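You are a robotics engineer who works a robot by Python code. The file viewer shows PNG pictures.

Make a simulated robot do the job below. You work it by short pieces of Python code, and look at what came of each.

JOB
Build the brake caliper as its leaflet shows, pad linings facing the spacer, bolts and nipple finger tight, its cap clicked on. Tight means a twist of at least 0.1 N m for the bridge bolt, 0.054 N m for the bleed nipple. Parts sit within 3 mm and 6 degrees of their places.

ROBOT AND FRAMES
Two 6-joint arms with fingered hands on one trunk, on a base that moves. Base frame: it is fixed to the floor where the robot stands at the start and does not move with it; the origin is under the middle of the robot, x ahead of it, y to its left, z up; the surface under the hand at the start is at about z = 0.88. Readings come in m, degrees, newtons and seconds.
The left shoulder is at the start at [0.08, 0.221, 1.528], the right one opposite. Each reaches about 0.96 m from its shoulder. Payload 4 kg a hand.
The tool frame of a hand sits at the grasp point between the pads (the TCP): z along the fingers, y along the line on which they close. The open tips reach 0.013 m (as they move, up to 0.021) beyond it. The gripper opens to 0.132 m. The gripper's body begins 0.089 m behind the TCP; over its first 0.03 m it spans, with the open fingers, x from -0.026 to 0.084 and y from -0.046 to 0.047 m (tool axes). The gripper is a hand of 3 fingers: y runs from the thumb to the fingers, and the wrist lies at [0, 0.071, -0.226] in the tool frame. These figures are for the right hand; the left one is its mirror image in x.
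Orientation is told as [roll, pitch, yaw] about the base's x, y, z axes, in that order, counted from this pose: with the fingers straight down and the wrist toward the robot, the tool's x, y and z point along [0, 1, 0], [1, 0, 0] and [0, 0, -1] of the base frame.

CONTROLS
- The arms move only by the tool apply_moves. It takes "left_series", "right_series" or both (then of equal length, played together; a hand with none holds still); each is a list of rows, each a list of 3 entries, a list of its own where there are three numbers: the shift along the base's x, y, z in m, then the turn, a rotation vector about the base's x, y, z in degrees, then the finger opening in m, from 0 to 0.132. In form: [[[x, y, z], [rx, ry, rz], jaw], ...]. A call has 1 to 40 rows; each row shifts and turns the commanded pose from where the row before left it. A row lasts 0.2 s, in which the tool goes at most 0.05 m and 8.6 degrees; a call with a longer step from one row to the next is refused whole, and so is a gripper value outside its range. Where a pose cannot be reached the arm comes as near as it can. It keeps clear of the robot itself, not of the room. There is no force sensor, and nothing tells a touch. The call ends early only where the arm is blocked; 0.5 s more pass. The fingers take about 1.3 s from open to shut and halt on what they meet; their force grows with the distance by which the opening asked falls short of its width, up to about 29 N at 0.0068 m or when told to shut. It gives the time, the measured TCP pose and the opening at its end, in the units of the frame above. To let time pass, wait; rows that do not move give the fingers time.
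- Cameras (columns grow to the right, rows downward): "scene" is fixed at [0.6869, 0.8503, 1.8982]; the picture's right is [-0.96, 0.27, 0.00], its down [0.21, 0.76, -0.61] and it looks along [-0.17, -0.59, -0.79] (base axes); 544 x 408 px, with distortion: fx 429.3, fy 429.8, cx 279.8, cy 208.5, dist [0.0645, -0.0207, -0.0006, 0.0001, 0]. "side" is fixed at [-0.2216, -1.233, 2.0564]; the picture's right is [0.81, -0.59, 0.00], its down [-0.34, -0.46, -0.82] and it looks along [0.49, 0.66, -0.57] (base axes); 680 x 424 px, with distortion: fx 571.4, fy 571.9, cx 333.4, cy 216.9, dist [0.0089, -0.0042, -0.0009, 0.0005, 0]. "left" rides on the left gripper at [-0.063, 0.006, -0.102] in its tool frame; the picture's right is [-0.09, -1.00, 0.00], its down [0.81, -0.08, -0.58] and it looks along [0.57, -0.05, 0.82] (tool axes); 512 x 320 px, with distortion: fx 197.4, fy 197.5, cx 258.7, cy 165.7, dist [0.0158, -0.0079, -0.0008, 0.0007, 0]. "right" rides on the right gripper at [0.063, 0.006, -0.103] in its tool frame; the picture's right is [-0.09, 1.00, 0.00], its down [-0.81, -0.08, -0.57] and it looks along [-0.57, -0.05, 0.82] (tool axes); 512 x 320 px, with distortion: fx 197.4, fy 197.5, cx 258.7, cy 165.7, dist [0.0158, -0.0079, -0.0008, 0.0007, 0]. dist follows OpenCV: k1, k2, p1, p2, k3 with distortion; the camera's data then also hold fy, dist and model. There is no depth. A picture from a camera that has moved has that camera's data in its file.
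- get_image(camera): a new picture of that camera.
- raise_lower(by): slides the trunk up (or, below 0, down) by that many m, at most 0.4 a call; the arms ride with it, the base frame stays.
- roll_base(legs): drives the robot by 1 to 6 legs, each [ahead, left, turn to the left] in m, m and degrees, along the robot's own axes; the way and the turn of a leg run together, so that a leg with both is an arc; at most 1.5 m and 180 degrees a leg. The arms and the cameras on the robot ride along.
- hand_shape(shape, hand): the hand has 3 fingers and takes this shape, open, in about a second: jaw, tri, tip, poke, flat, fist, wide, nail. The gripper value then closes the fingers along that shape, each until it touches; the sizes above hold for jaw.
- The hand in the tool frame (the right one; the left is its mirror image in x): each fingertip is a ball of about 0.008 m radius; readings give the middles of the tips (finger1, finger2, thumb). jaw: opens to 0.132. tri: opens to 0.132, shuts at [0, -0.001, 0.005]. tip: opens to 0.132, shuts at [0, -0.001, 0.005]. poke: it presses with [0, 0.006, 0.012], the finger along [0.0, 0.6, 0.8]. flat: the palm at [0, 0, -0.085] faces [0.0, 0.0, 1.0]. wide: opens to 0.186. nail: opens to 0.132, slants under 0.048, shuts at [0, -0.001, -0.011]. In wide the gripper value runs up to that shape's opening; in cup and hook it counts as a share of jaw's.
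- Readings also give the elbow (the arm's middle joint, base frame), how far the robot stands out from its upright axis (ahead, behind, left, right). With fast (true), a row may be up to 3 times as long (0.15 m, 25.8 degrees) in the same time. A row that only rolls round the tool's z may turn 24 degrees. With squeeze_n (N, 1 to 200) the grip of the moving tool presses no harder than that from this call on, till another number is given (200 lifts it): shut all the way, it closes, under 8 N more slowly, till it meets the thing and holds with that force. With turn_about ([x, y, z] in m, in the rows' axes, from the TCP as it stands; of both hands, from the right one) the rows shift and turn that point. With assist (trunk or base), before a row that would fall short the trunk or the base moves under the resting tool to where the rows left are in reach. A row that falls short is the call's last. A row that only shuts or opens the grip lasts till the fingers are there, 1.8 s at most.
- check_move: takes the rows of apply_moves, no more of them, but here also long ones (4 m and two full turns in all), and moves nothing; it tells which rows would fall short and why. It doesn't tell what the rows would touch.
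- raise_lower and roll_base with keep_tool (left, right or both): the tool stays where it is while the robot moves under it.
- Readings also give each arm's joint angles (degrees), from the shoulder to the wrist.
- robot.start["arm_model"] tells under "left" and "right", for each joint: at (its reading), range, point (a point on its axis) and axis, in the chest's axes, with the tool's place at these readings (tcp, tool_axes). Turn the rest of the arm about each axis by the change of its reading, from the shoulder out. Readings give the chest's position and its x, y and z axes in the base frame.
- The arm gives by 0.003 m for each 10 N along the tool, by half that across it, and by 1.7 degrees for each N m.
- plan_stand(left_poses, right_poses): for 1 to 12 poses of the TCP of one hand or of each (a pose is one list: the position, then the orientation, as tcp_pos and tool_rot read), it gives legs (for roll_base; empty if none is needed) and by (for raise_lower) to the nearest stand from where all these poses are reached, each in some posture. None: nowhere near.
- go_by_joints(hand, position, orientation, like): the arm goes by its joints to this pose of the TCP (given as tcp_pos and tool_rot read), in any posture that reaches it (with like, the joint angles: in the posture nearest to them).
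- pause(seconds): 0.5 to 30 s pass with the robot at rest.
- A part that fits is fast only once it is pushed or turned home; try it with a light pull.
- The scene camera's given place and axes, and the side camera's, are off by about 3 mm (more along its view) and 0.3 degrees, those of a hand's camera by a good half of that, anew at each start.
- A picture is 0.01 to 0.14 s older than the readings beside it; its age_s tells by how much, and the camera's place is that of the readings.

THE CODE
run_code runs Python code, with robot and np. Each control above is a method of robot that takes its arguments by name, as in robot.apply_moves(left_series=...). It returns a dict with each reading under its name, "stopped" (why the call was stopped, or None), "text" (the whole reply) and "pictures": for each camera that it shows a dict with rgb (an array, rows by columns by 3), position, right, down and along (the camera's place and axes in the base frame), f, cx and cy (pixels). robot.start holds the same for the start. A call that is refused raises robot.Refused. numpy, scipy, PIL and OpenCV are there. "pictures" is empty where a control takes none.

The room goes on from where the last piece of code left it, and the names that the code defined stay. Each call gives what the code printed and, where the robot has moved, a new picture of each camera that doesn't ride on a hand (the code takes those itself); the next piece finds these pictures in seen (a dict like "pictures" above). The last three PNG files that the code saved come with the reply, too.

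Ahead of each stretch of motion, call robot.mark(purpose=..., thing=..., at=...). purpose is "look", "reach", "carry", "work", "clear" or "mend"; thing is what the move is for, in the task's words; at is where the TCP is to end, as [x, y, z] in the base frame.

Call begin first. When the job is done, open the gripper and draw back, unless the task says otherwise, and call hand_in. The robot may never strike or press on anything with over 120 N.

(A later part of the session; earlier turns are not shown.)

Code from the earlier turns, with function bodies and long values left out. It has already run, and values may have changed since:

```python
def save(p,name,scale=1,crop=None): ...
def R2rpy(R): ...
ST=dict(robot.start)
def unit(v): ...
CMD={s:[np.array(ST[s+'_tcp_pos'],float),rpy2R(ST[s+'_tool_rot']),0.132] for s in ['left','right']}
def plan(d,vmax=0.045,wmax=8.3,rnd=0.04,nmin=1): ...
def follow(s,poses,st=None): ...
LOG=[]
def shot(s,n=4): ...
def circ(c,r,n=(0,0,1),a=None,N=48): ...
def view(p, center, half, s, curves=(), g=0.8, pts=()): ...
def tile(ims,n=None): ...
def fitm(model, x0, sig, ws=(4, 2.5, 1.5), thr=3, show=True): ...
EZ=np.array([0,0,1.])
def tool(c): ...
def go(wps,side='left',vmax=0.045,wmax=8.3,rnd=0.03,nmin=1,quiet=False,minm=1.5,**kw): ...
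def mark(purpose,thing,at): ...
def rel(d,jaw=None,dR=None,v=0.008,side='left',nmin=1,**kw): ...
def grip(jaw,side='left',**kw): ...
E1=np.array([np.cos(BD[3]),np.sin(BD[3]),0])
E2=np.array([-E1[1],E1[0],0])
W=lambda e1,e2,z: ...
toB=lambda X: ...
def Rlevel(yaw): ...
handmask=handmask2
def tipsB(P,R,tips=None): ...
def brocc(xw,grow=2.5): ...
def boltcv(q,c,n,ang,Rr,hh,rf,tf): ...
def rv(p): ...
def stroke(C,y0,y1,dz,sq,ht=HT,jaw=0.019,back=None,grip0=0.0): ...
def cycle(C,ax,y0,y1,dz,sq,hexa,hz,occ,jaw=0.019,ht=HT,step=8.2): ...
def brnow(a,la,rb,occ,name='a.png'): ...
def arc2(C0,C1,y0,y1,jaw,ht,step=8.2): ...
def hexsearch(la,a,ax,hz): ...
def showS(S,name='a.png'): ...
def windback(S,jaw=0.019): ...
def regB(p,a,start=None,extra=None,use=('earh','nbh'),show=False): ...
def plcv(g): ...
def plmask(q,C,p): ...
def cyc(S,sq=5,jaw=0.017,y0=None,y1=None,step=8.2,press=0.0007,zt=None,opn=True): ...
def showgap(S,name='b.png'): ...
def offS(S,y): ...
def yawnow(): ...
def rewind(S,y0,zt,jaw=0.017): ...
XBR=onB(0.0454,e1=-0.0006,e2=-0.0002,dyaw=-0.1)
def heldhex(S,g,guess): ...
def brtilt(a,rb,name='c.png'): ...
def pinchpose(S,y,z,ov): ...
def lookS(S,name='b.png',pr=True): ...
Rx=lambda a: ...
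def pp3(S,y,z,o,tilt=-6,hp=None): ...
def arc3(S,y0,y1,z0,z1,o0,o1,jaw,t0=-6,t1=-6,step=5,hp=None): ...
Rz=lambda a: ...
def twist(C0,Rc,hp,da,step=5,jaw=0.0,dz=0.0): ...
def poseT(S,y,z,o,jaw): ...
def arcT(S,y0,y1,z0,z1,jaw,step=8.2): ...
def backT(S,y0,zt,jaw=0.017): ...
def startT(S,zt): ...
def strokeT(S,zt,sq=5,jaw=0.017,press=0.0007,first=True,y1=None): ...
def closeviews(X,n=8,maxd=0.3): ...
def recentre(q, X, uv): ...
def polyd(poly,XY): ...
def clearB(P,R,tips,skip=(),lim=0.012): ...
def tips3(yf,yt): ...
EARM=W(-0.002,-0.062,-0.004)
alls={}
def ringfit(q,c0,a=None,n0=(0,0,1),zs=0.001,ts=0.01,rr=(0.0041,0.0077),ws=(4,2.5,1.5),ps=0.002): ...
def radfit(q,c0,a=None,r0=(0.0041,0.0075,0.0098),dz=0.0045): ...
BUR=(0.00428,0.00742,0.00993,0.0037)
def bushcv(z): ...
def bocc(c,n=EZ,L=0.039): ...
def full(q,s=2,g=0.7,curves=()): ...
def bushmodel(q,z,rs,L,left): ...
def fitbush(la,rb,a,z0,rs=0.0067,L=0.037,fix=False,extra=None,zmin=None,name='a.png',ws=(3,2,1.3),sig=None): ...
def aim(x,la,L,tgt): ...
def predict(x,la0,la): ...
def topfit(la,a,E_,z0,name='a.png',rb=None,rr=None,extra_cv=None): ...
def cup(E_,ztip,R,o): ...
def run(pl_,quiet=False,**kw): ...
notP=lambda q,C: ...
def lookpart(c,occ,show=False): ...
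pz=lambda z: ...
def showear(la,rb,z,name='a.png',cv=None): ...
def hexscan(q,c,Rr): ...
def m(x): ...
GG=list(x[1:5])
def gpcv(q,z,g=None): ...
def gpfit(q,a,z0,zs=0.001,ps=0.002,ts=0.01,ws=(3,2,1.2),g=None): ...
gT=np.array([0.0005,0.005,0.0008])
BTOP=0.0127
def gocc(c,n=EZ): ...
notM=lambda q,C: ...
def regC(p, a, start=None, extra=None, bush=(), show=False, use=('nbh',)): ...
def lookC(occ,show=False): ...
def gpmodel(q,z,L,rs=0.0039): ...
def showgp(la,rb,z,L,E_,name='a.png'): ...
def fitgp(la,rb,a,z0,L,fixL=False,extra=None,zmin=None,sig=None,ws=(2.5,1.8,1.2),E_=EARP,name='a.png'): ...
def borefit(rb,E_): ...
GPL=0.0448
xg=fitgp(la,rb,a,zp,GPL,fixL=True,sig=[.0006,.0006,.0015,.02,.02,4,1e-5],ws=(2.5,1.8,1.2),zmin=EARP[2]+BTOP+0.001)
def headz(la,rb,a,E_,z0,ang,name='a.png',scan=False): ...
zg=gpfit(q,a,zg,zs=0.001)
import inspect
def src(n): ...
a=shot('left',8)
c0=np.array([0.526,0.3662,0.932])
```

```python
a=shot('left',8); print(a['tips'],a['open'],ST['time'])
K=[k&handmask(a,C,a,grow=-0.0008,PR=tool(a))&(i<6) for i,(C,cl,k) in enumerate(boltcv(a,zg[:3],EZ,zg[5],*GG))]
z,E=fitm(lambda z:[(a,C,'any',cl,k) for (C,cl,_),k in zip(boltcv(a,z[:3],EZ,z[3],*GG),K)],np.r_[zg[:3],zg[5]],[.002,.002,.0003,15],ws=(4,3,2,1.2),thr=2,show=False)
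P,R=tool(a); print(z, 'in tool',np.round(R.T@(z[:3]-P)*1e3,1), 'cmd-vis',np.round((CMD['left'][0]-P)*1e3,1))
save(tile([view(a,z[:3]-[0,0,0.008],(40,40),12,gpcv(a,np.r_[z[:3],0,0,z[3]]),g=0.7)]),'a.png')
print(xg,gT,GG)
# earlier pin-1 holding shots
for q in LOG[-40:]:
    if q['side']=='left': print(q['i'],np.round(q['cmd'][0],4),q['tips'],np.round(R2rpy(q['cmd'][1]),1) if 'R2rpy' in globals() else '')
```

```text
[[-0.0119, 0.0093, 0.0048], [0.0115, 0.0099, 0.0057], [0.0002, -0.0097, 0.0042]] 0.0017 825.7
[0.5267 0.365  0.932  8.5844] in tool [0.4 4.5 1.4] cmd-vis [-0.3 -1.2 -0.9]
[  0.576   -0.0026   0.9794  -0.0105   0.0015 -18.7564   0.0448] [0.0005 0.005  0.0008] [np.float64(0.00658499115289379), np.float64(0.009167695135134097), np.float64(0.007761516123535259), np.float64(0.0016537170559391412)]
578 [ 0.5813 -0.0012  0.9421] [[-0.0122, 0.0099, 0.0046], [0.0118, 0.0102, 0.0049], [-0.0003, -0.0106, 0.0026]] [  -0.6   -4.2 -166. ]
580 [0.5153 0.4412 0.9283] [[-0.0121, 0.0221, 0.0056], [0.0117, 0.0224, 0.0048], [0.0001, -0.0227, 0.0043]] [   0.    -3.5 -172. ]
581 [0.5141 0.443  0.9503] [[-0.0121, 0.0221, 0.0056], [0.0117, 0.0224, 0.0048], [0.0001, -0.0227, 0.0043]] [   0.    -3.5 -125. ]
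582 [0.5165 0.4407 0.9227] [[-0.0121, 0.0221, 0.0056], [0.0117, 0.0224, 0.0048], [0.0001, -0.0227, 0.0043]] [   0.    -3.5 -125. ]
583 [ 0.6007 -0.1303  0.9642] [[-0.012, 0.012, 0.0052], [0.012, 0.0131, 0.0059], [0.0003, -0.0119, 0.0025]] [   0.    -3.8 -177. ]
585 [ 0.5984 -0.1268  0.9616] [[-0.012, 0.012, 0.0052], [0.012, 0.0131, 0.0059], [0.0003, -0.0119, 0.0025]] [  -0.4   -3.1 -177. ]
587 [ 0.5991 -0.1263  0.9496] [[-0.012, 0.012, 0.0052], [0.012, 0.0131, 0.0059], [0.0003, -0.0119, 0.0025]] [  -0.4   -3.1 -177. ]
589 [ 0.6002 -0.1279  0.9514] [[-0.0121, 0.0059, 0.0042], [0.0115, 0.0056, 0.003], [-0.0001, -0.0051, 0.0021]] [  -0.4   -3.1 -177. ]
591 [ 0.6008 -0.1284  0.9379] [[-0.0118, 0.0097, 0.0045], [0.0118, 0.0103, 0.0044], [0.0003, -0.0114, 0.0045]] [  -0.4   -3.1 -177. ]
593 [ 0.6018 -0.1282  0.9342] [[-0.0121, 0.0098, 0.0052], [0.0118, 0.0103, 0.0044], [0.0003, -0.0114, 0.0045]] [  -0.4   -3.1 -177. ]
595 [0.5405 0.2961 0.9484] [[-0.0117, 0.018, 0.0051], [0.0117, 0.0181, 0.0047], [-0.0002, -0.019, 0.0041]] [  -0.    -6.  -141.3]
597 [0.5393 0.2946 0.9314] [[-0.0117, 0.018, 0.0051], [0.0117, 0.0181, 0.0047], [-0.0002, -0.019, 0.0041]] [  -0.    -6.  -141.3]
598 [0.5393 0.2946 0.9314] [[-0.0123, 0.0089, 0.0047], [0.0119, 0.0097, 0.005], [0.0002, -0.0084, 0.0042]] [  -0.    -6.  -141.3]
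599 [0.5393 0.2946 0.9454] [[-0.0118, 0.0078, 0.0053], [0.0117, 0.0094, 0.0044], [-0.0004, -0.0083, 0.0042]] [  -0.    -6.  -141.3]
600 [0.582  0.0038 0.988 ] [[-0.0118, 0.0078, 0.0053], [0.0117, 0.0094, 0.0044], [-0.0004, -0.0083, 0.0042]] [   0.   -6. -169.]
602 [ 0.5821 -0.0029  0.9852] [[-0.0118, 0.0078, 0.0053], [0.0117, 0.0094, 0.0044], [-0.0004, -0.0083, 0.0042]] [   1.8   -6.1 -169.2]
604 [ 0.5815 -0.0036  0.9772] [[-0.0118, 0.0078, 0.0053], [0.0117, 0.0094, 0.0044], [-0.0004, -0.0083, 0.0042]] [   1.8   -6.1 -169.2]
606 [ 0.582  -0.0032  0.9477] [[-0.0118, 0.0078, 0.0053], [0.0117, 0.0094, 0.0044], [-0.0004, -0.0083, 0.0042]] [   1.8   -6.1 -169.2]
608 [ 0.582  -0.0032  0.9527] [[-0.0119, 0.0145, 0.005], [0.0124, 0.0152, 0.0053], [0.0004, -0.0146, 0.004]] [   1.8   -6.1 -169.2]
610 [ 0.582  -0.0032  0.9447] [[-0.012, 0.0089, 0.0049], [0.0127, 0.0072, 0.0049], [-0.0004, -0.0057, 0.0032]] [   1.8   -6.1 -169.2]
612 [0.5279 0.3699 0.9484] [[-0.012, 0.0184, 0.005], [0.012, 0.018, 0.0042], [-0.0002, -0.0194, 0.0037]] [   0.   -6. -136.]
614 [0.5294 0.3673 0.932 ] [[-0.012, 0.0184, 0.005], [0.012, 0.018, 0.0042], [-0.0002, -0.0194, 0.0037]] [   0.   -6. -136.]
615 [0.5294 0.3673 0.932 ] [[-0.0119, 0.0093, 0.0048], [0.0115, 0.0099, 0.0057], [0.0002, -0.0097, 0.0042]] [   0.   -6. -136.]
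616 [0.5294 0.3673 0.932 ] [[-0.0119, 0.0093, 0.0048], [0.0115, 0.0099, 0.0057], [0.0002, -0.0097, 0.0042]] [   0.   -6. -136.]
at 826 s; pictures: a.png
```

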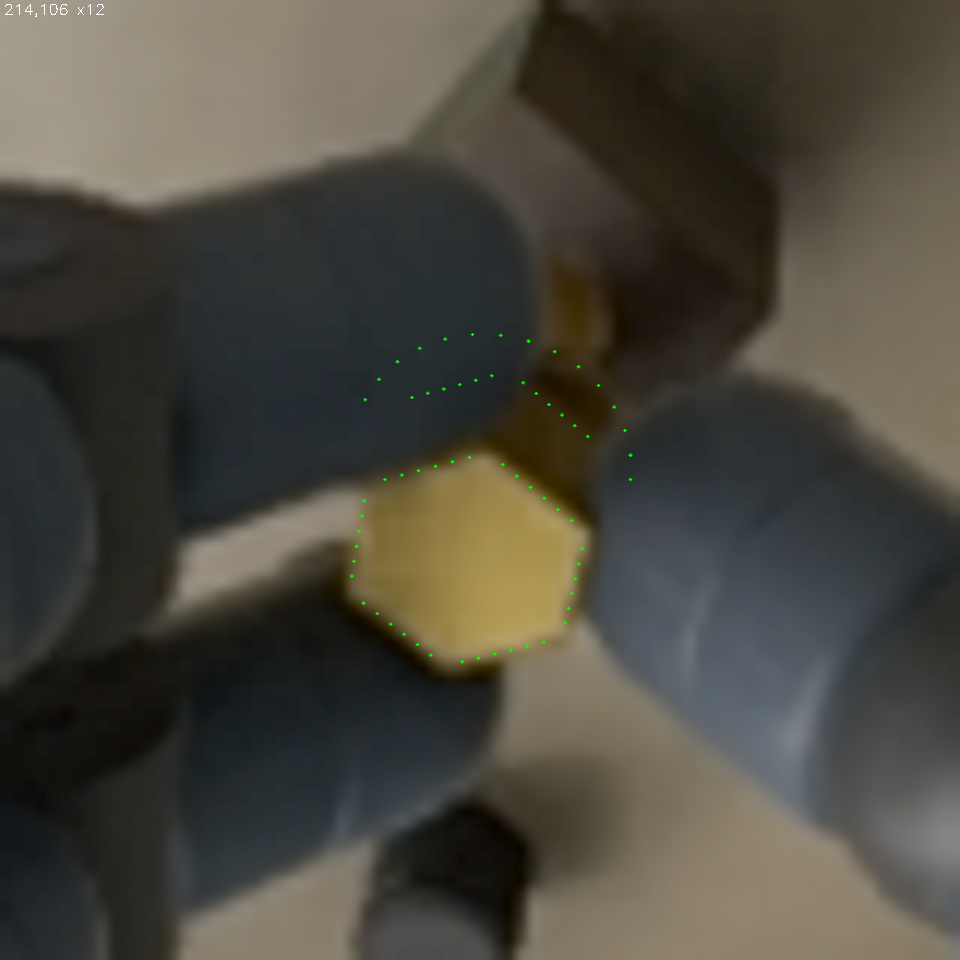

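```python
gT=np.array([0.0004,0.0047,0.0012])
for y in (-165,-169,-172,-175,-178,-181):
    R=Rlevel(y)@Rx(-6); P=np.r_[EARM[:2],0.9296+0.0207]-R@gT
    print(y,clearB(P,R,tips3(0.009,0.009),lim=0.006),clearB(P+[0,0,0.025],R,tips3(0.009,0.009),lim=0.006))
R=Rlevel(-173)@Rx(-6)
mark('carry','guide pin',np.r_[EARM[:2],0.9296+0.0207]-R@gT)
a0=a
rel([0,0,0.014],v=0.006)
a=shot('left',8); P0_,R0_=tool(a0); P,R=tool(a); c_p=P+R@R0_.T@(z[:3]-P0_)
K=[k&handmask(a,C,a,grow=-0.0008,PR=tool(a))&(i<6) for i,(C,cl,k) in enumerate(boltcv(a,c_p,EZ,z[3],*GG))]
z2,E=fitm(lambda z:[(a,C,'any',cl,k) for (C,cl,_),k in zip(boltcv(a,z[:3],EZ,z[3],*GG),K)],np.r_[c_p,z[3]],[.001,.001,.001,15],ws=(4,3,2,1.2),thr=2,show=False)
print(z2,'in tool',np.round(R.T@(z2[:3]-P)*1e3,1),a['tips'])
save(tile([view(a,z2[:3]-[0,0,0.018],(40,45),11,gpcv(a,np.r_[z2[:3],0,0,z2[3]]),g=0.7)]),'a.png')
```

```text
-165 {'bridge': -1.8, 'stack': 0.5, 'post-': -2.7} {'bridge': 1.2, 'stack': 4.3, 'post-': 4.2}
-169 {'bridge': 0.9, 'stack': -0.1, 'post-': 0.3} {'bridge': 0.5, 'stack': 3.5, 'post-': 5.8}
-172 {'bridge': 2.9, 'stack': -0.5, 'post-': 2.6} {'bridge': 0.1, 'stack': 3.0}
-175 {'bridge': 4.2, 'stack': -0.9, 'post-': 4.9} {'bridge': -0.3, 'stack': 2.6}
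-178 {'bridge': 3.1, 'stack': -1.2} {'bridge': -0.7, 'stack': 2.2}
-181 {'bridge': 2.1, 'stack': -1.5} {'bridge': -1.0, 'stack': 1.8}
left pos [0.5293 0.3695 0.947 ] rot [0.2, -6.0, -136.0] err mm [-0.1  2.2  1. ] deg [-0.1 -0.1  0. ] open 0.001 q [18.1, -1.4, 0.0, 97.2, -15.5, -65.2, -151.4] t 827.1
[ 0.5272  0.3663  0.944  11.4297] in tool [0.2 4.8 1.6] [[-0.0121, 0.008, 0.005], [0.0123, 0.0088, 0.0043], [-0.0004, -0.0085, 0.004]]
at 827 s; pictures: scene, side, a.png
```

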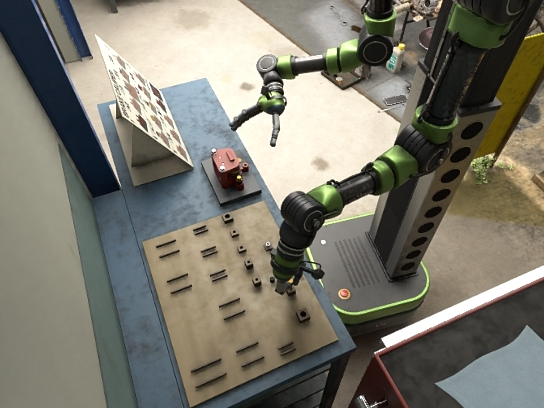

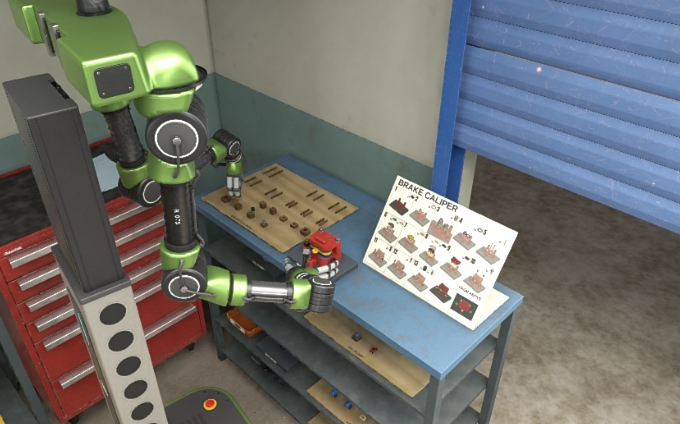

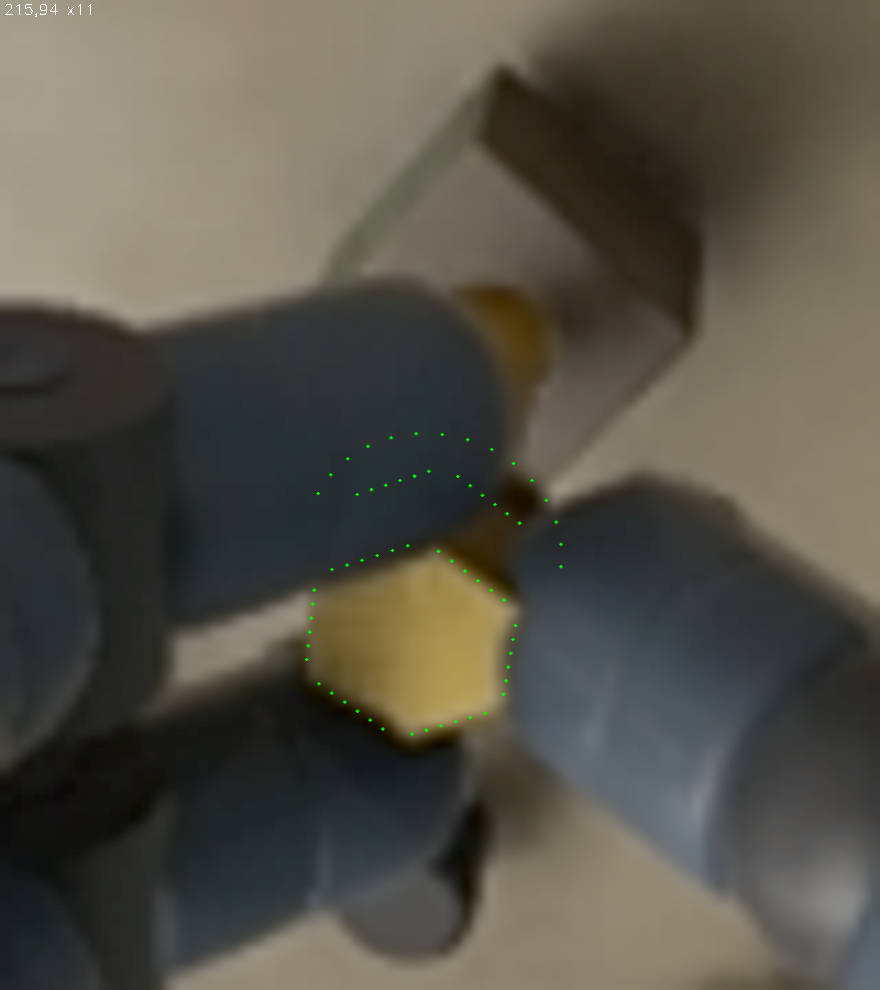

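```python
gT=np.array([0.0002,0.0048,0.0014]); o=np.array([0.0013,-0.0018,-0.0012])
Rm=Rlevel(-171.5)@Rx(-6)
Ph=EARM+[0,0,BTOP+0.006+GPL]-E2*0.005-Rm@gT+o
P,R,j=CMD['left']
wps=[(P+[0,0,0.012],R,0.0,0.008),(P+[0.004,-0.03,0.045],R,0.0),(np.array([0.556,0.16,1.042]),Rlevel(-152)@Rx(-6),0.0),(np.r_[Ph[:2]-E2[:2]*0.003,1.046],Rm,0.0),(Ph+[0,0,0.012],Rm,0.0,0.025),(Ph,Rm,0.0,0.012)]
pp=plan({'left':wps},rnd=0.015); w,Q=follow('left',pp['left']); print(w,len(pp['left']))
for p in pp['left']:
    e=toB(p[0]+p[1]@gT-[0,0,GPL]); print(np.round(e*1e3),clearB(p[0],p[1],tips3(0.009,0.009),lim=0.01))
```

```text
20.3647936379989 19
[  1. 432. -27.] {}
[  1. 432. -21.] {}
[  1. 423.  -8.] {}
[  0. 391.  19.] {}
[ -1. 350.  30.] {}
[ -2. 310.  42.] {}
[ -2. 270.  54.] {}
[ -3. 229.  65.] {}
[ -3. 187.  67.] {}
[ -3. 145.  68.] {}
[ -3. 103.  68.] {}
[-2. 61. 69.] {}
[-2. 19. 69.] {}
[ -1. -24.  70.] {}
[ -1. -65.  69.] {}
[ -1. -70.  46.] {}
[ -1. -69.  27.] {}
[ -1. -69.  17.] {}
[ -1. -69.  14.] {'bridge': 9.7}
at 827 s; pictures: none, as the robot has not moved
```

```python
run(pp)
P,R,j=CMD['left']; c_p=P-o+R@gT
a,la,rb=lookC(gocc(c_p))
Pt,Rt=tool(la); c_p=Pt+Rt@gT; hx=z2[3]+(-171.5+136)
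xg=fitgp(la,rb,a,np.r_[c_p,0,0,hx],GPL,fixL=True,E_=EARM,extra=brocc(XBR))
```

```text
left pos [ 0.6014 -0.1292  0.9899] rot [0.1, -5.8, -171.2] err mm [-0.4  1.9  1.1] deg [-0.1 -0.2  0.3] open 0.0017 q [-40.7, 26.5, 0.0, 66.9, -26.8, -71.6, -126.8] t 832.2
n 90 median px 0.18 sd [0.0002 0.0003 0.0004 0.0077 0.009  5.2261 0.    ]
top [ -2.2 -66.2  59.9] tilt [-0.7  0.7] end [ -1.6 -66.7  15.1] L 44.8 in tool [-0.3  4.1  0.6] [-0.6  6.1] cmd-vis [ 2.2 -1.9 -0.9]
at 832 s; pictures: scene, side, a.png
```

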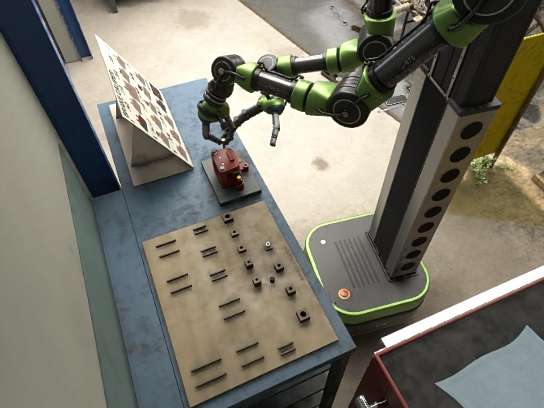

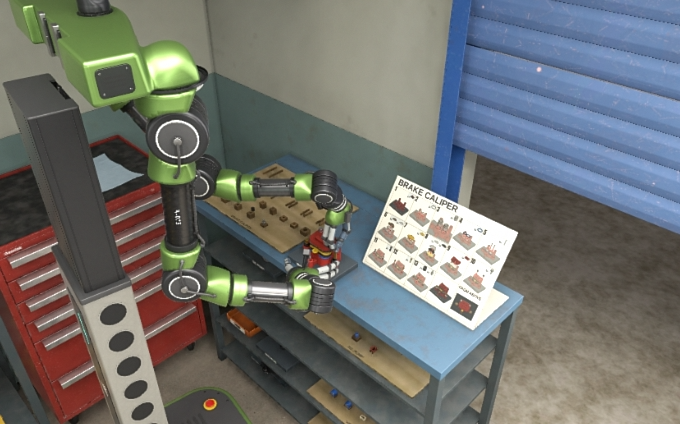

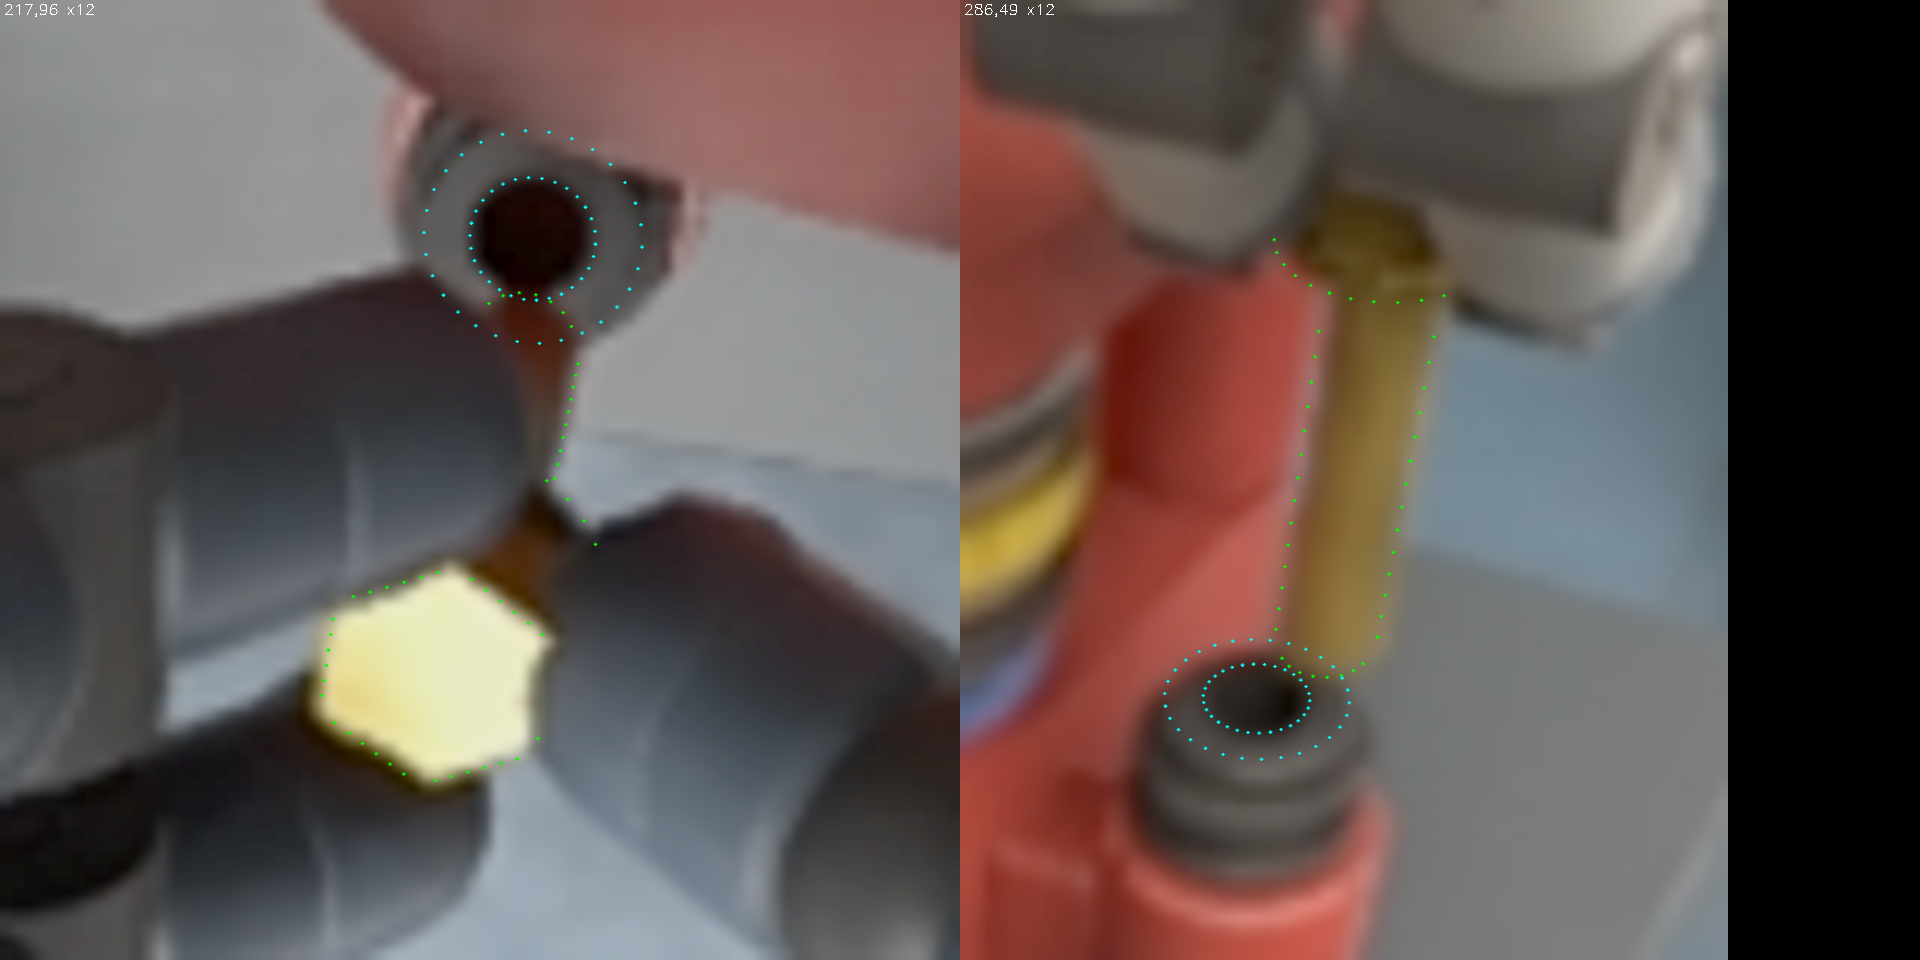

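```python
tgt=np.r_[EARM[:2],EARM[2]+BTOP+0.0025]-E2*0.0002
Pc,Rc=aim(xg,la,GPL,tgt); print(np.round((Pc-CMD['left'][0])*1e3,1))
la0=la; xg0=xg.copy()
go([(Pc,Rc,0.0,0.005)])
c_p=xg0[:3]+(Pc-la0['cmd'][0])
a,la,rb=lookC(gocc(c_p))
xp=predict(xg0,la0,la); print('pred top',np.round(toB(xp[:3])*1e3,1),'end',np.round(toB(xp[:3]-unit([xp[3],xp[4],1])*GPL)*1e3,1))
xg=fitgp(la,rb,a,np.r_[xp,xg0[5]],GPL,fixL=True,E_=EARM,extra=brocc(XBR),ws=(1.8,1.2))
```

```text
[-0.4  4.  -3.9]
left pos [ 0.6021 -0.1256  0.9856] rot [-0.4, -6.8, -171.1] err mm [0.7 1.5 0.7] deg [-0.3  0.1  0.4] open 0.0017 q [-40.3, 26.8, 0.0, 66.0, -26.2, -71.6, -127.3] t 833.1
pred top [ -1.9 -62.7  56.1] end [ -2.  -62.9  11.3]
n 94 median px 0.29 sd [0.0003 0.0003 0.0004 0.009  0.0129 5.0731 0.    ]
top [ -1.8 -62.7  56.2] tilt [0.4 0.5] end [ -2.1 -63.1  11.4] L 44.8 in tool [-0.4  4.   0.4] [-0.9  5.8] cmd-vis [ 2.1 -1.4 -0.9]
at 833 s; pictures: scene, side, a.png
```

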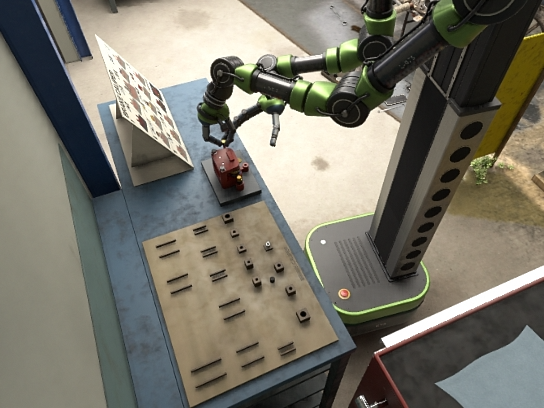

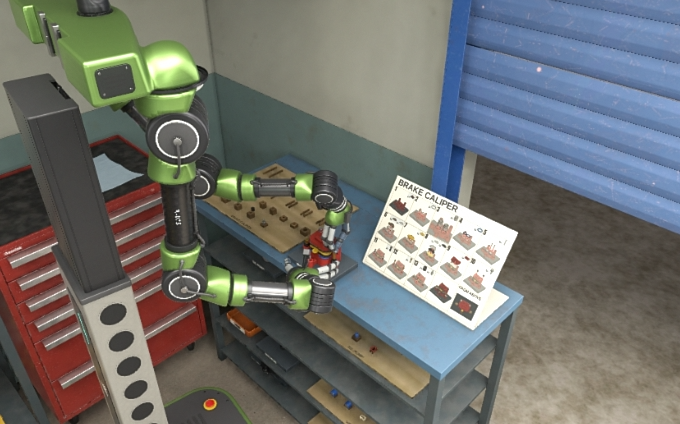

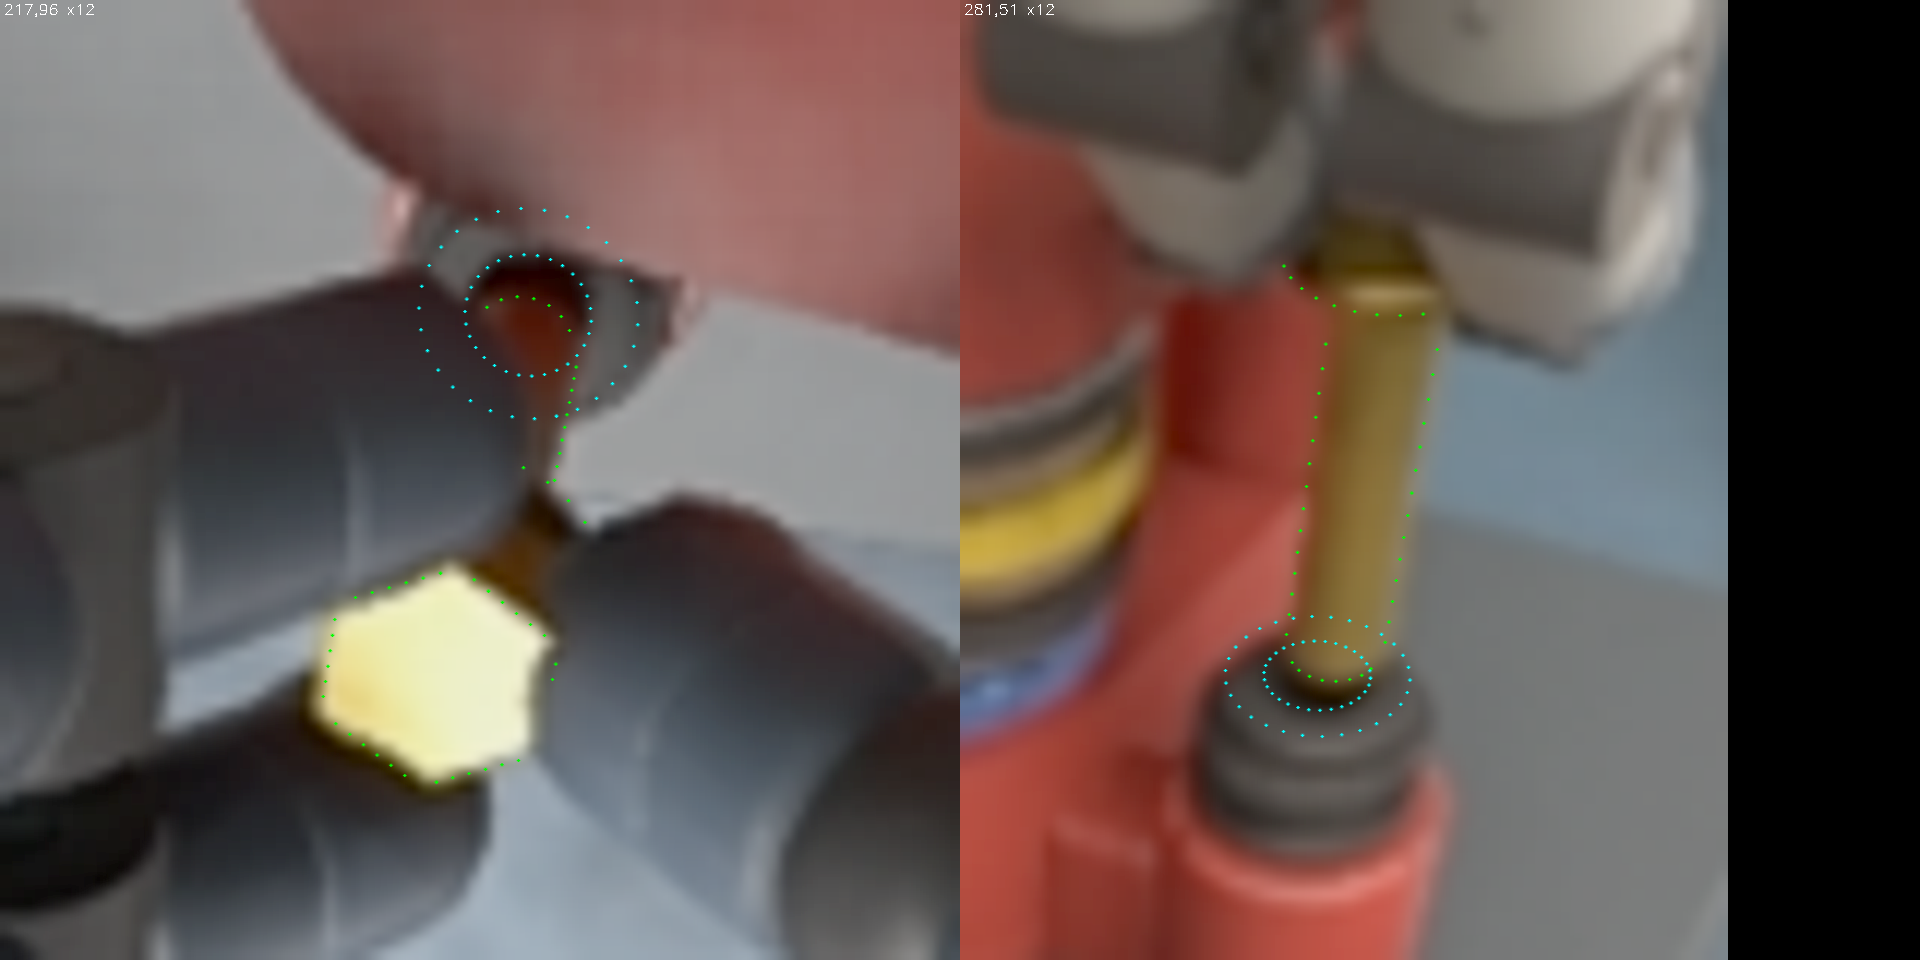

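```python
la0=la; xg0=xg.copy(); P,R,j=CMD['left']
d=E2*0.0011-E1*0.0002
go([(P+d+[0,0,-0.001],R,0.0,0.002),(P+d+[0,0,-0.0085],R,0.0,0.004)],rnd=0.0005)
c_p=xg0[:3]+(CMD['left'][0]-la0['cmd'][0])
a,la,rb=lookC(gocc(c_p))
xp=predict(xg0,la0,la); print('pred top',np.round(toB(xp[:3])*1e3,1),'end',np.round(toB(xp[:3]-unit([xp[3],xp[4],1])*GPL)*1e3,1))
xg=fitgp(la,rb,a,np.r_[xp,xg0[5]],GPL,fixL=True,E_=EARM,extra=brocc(XBR),ws=(1.8,1.2),zmin=EARM[2]+BTOP+0.002)
print(tipsB(*tool(la)),clearB(*tool(la),a['tips']))
```

```text
left pos [ 0.6008 -0.1239  0.9772] rot [-0.4, -6.8, -171.1] err mm [-0.3  2.1  0.8] deg [-0.3  0.1  0.4] open 0.0003 q [-40.2, 26.7, 0.0, 64.7, -26.4, -70.4, -126.8] t 834.4
pred top [ -1.5 -61.2  47.8] end [ -1.8 -61.5   3. ]
n 36 median px 0.18 sd [ 0.0005  0.0006  0.0005  0.0204  0.0255 15.0847  0.    ]
top [ -1.  -60.5  48.3] tilt [ 0.3 -0.1] end [ -1.2 -60.4   3.5] L 44.8 in tool [-1.1  3.6 -0.1] [-0.4  6. ] cmd-vis [ 1.6 -1.9 -1. ]
[[ -4.5 -49.8  44.4]
 [ -2.6 -73.2  45.1]
 [  6.8 -61.2  45.9]] {'bridge': -0.2, 'stack': 3.7, 'post-': 7.3}
at 834 s; pictures: scene, side, a.png
```

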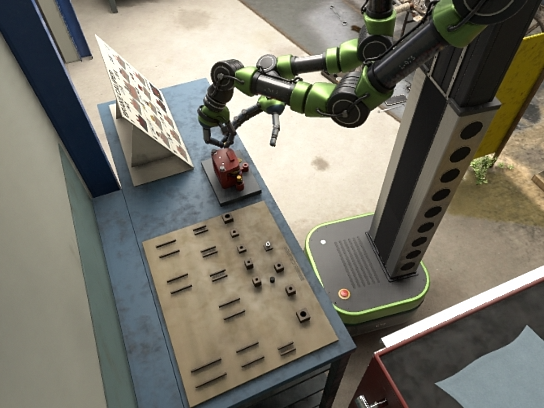

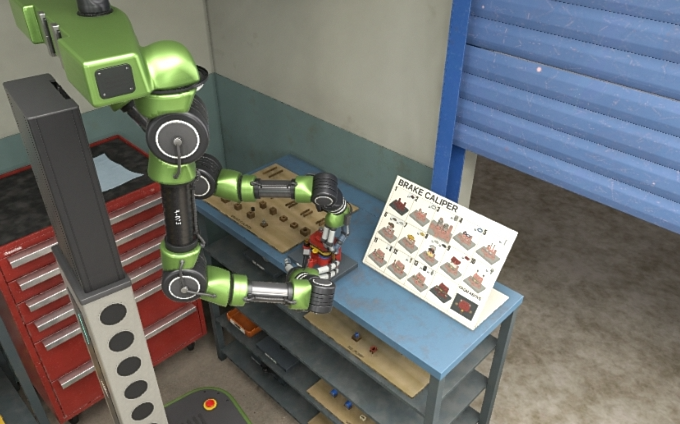

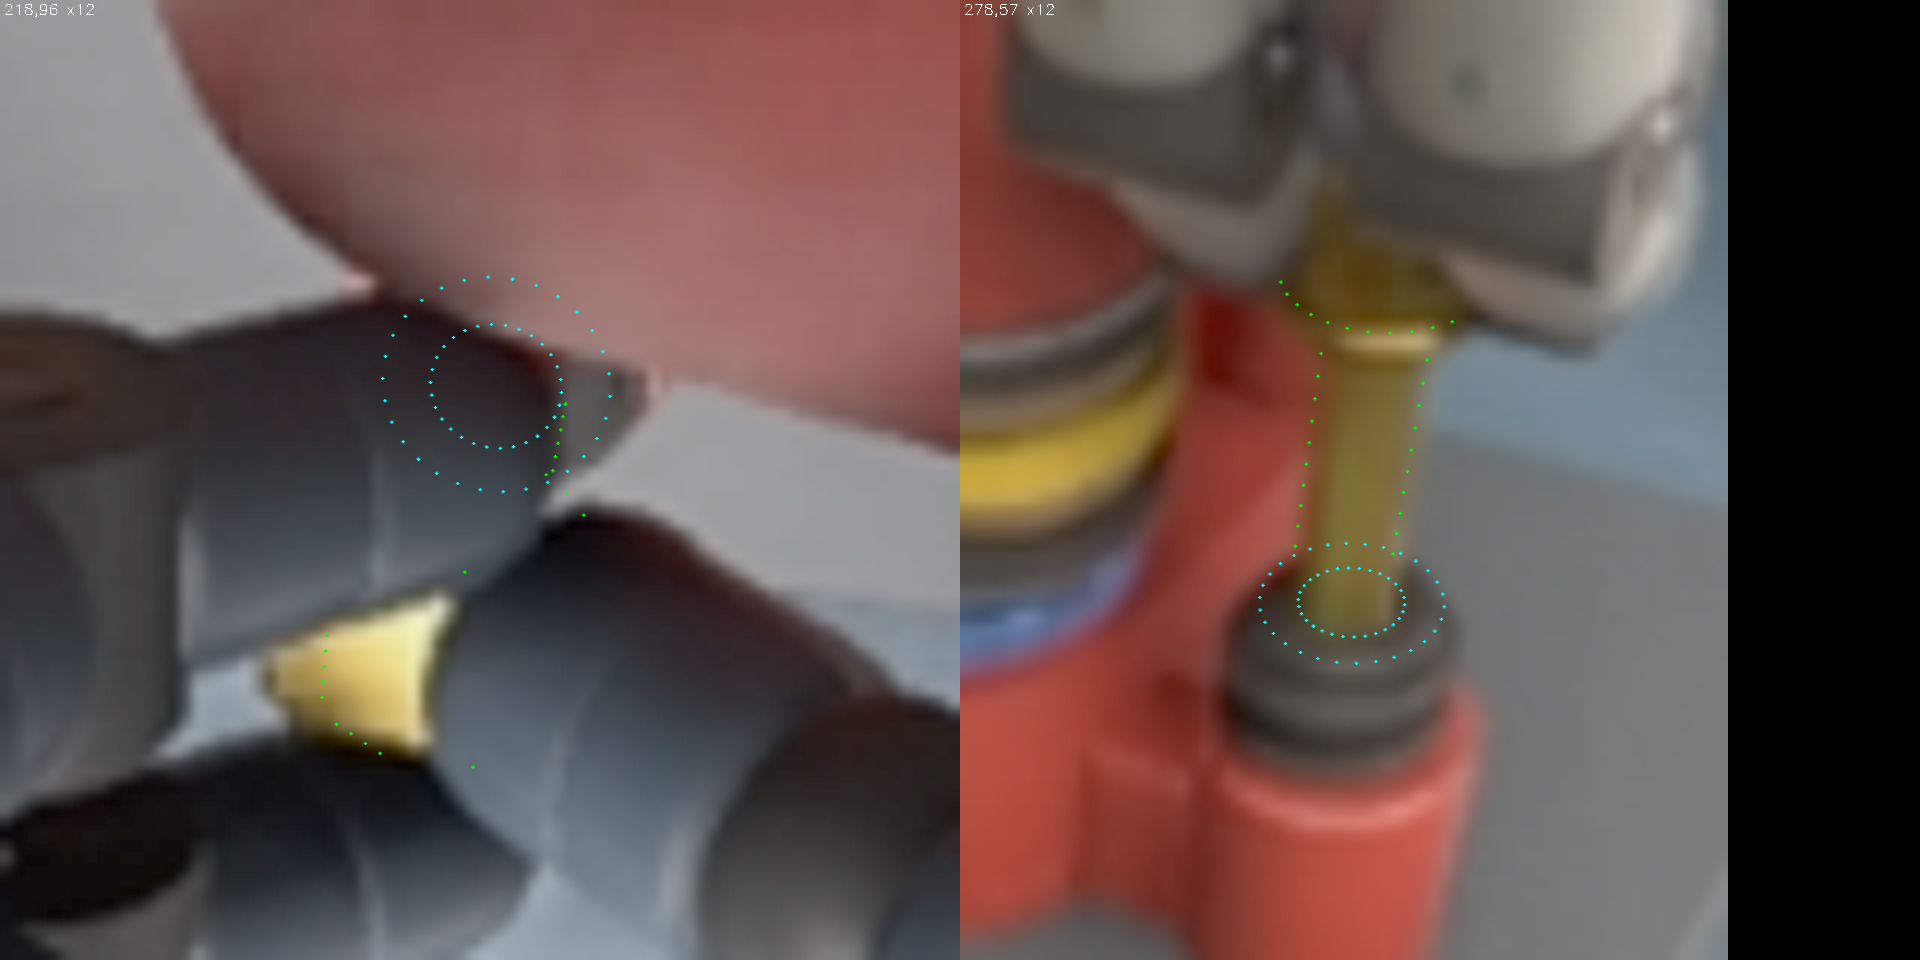

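```python
print(a['tips'], la0['tips'])
rb0=[q for q in LOG if q['side']=='right'][-2]
c=W(-0.002,-0.062,0.035)
save(tile([view(recentre(rb,c) if False else rb,c,(34,50),10,[],g=0.7),view(dict(rb,**{k:rb0[k] for k in('rgb','f32')}),c,(34,50),10,[],g=0.7)]),'a.png')
```

```text
[[-0.0117, 0.0066, 0.0042], [0.0117, 0.0049, 0.0031], [-0.0003, -0.0044, 0.0014]] [[-0.0121, 0.008, 0.005], [0.0123, 0.0088, 0.0043], [0.0001, -0.0083, 0.0036]]
at 834 s; pictures: a.png
```

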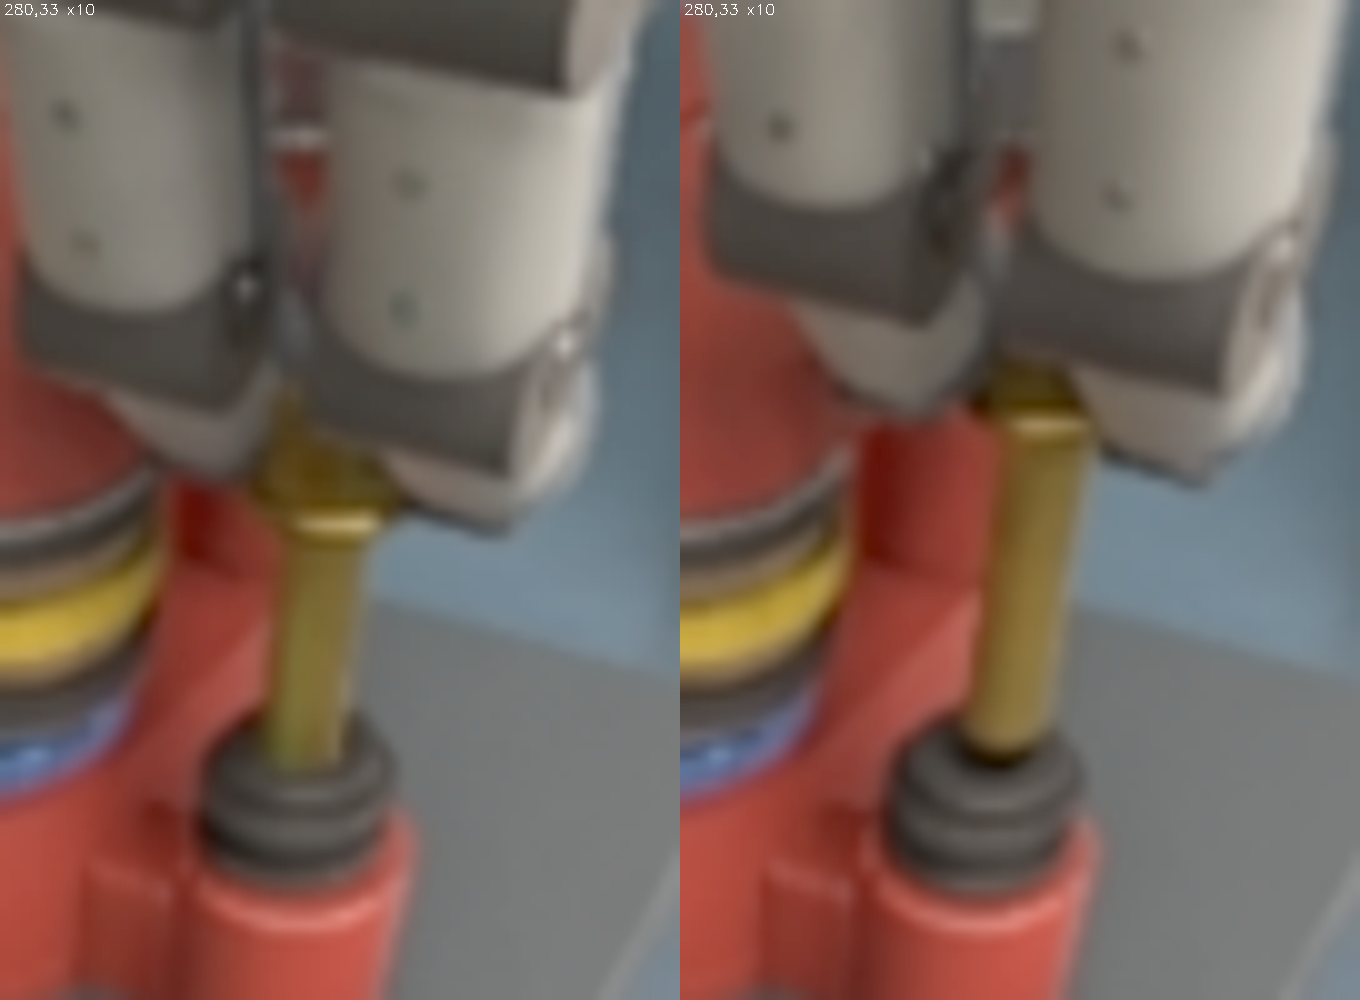

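```python
P,R,j=CMD['left']; d=-E2*0.0013
go([(P+d+[0,0,-0.003],R,0.0,0.004),(P+d+[0,0,-0.025],R,0.0,0.007)],rnd=0.001)
c_p=np.r_[EARM[:2],0.9296+0.021]
a,la,rb=lookC(gocc(c_p))
print(tipsB(*tool(la)),a['tips'],clearB(*tool(la),a['tips']),np.round((CMD['left'][0]-tool(la)[0])*1e3,1))
zz=np.r_[np.r_[EARM[:2],0.9296+0.0193],0,0,xg0[5]]
save(tile([view(q,zz[:3]-[0,0,0.008],h,s_,gpcv(q,zz)+[circ(EARM+[0,0,BTOP],BUR[1],N=30)],g=0.65) for q,h,s_ in((la,(40,40),12),(rb,(30,30),16))]),'a.png')
```

```text
left pos [ 0.6027 -0.126   0.9519] rot [-0.4, -6.8, -171.2] err mm [1.5 1.3 0.5] deg [-0.3  0.1  0.3] open 0.0 q [-40.3, 27.9, 0.0, 58.4, -27.3, -65.9, -124.2] t 836.0
[[ -0.3 -50.   21.1]
 [  0.1 -74.   21.4]
 [  8.7 -61.9  22.6]] [[-0.0122, 0.0042, 0.004], [0.0118, 0.004, 0.0035], [-0.0003, -0.0044, 0.0014]] {'bridge': 1.7, 'stack': -0.8, 'body': 11.9, 'post-': 2.9} [-0.1 -2.8 -2.7]
at 836 s; pictures: scene, side, a.png
```

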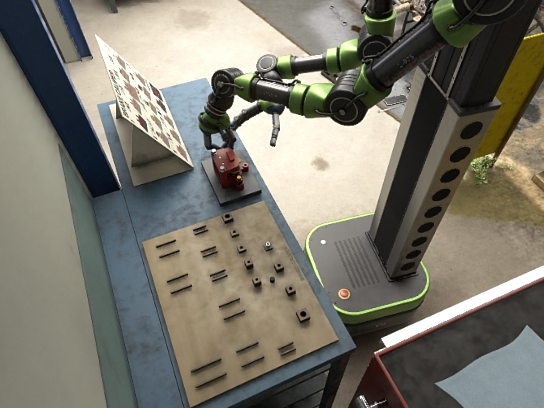

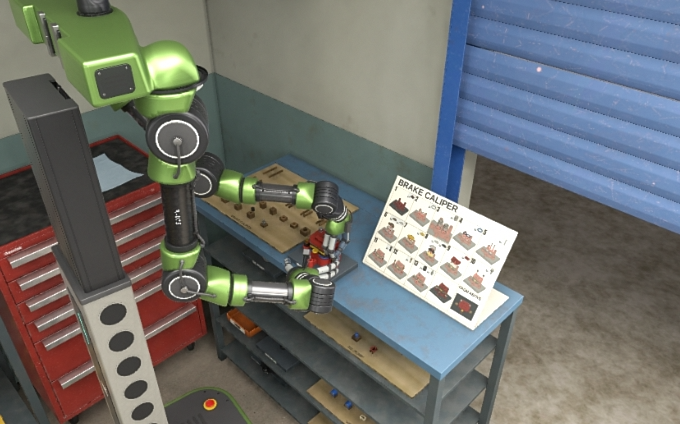

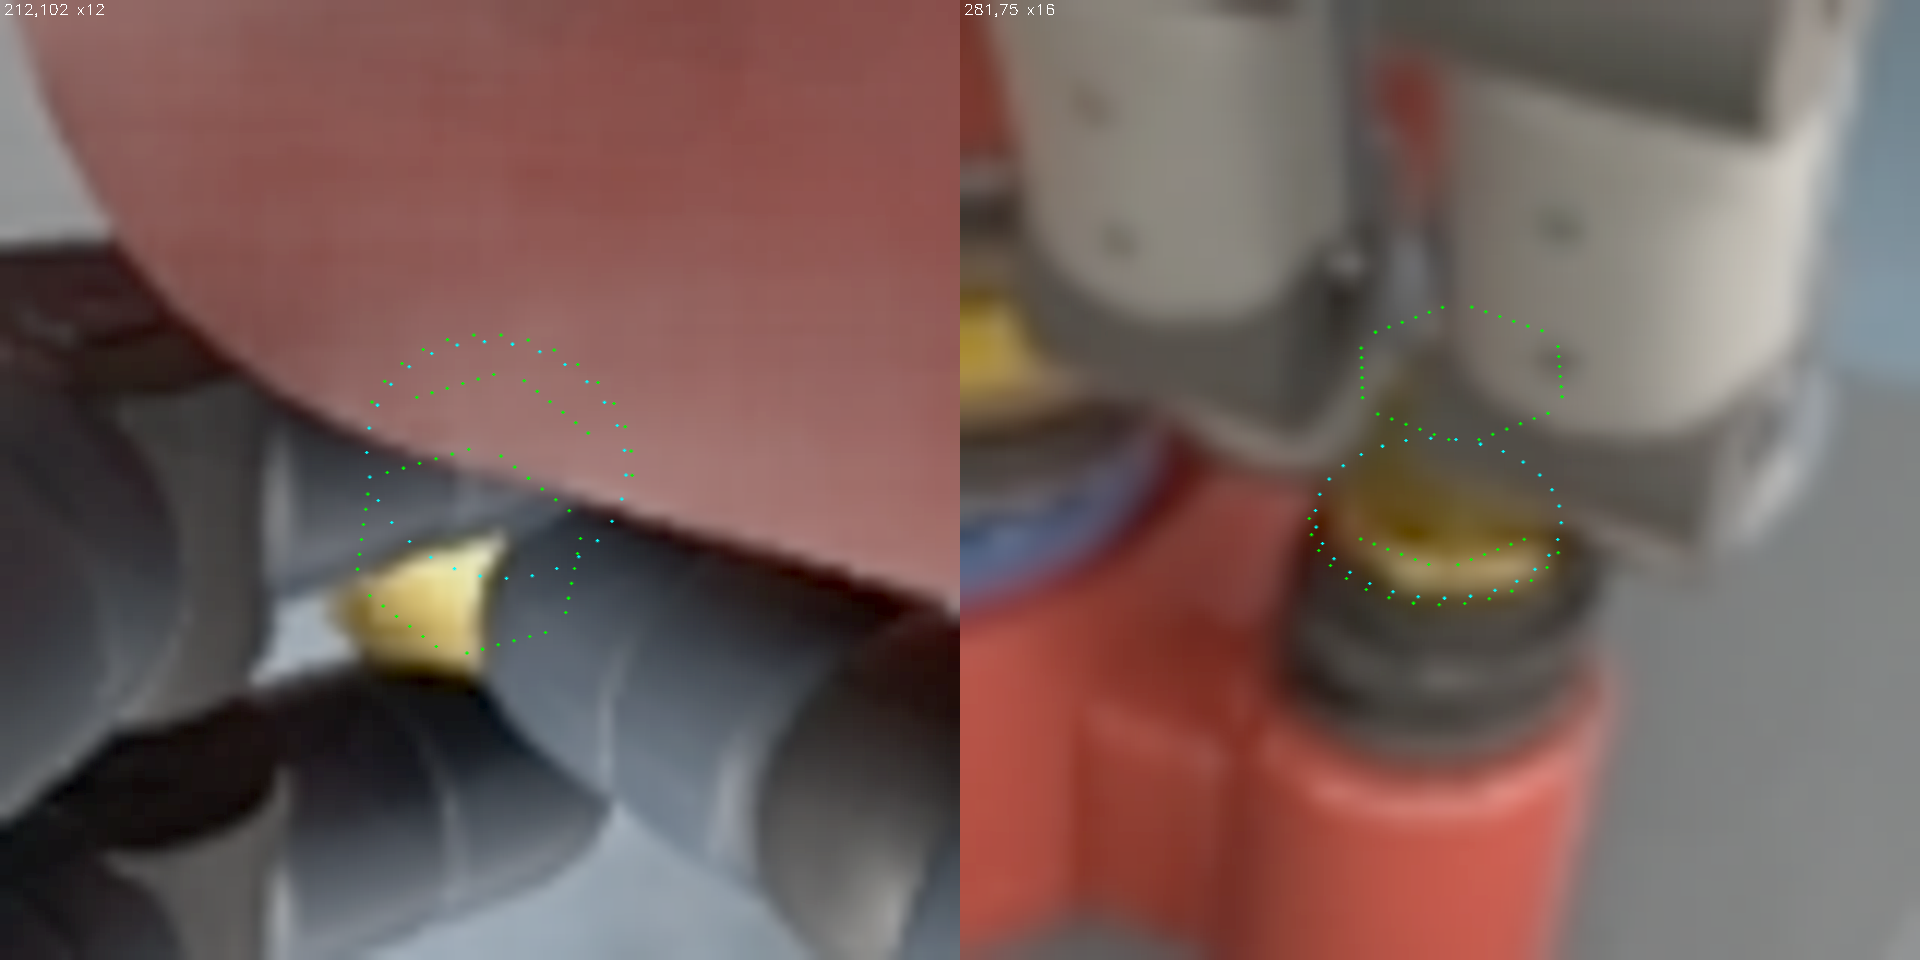

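```python
mark('work','guide pin',CMD['left'][0]-[0,0,0.007])
P,R,j=CMD['left']; d=-E1*0.001
go([(P+d+[0,0,-0.007],R,0.0,0.003)])
a,la,rb=lookC(gocc(c_p))
print(tipsB(*tool(la)),a['tips'],clearB(*tool(la),a['tips']),np.round((CMD['left'][0]-tool(la)[0])*1e3,1))
save(tile([view(q,zz[:3]-[0,0,0.008],h,s_,gpcv(q,zz)+[circ(EARM+[0,0,BTOP],BUR[1],N=30)],g=0.65) for q,h,s_ in((la,(40,40),12),(rb,(30,30),16))]),'a.png')
```

```text
left pos [ 0.6021 -0.1262  0.9495] rot [-0.4, -6.7, -171.1] err mm [1.8 1.2 5.1] deg [-0.3 -0.   0.4] open 0.0 q [-40.2, 28.0, 0.0, 57.9, -27.4, -65.4, -124.0] t 837.2
[[ -1.2 -51.   17.1]
 [ -0.7 -75.   17.4]
 [  6.5 -63.8  18.8]] [[-0.0122, 0.0042, 0.004], [0.0118, 0.004, 0.0035], [0.0006, -0.0031, 0.0014]] {'bridge': 4.4, 'stack': 0.2, 'body': 8.7, 'post-': 4.5, 'ear-': 11.1} [-0.4 -1.8 -5.8]
at 837 s; pictures: scene, side, a.png
```

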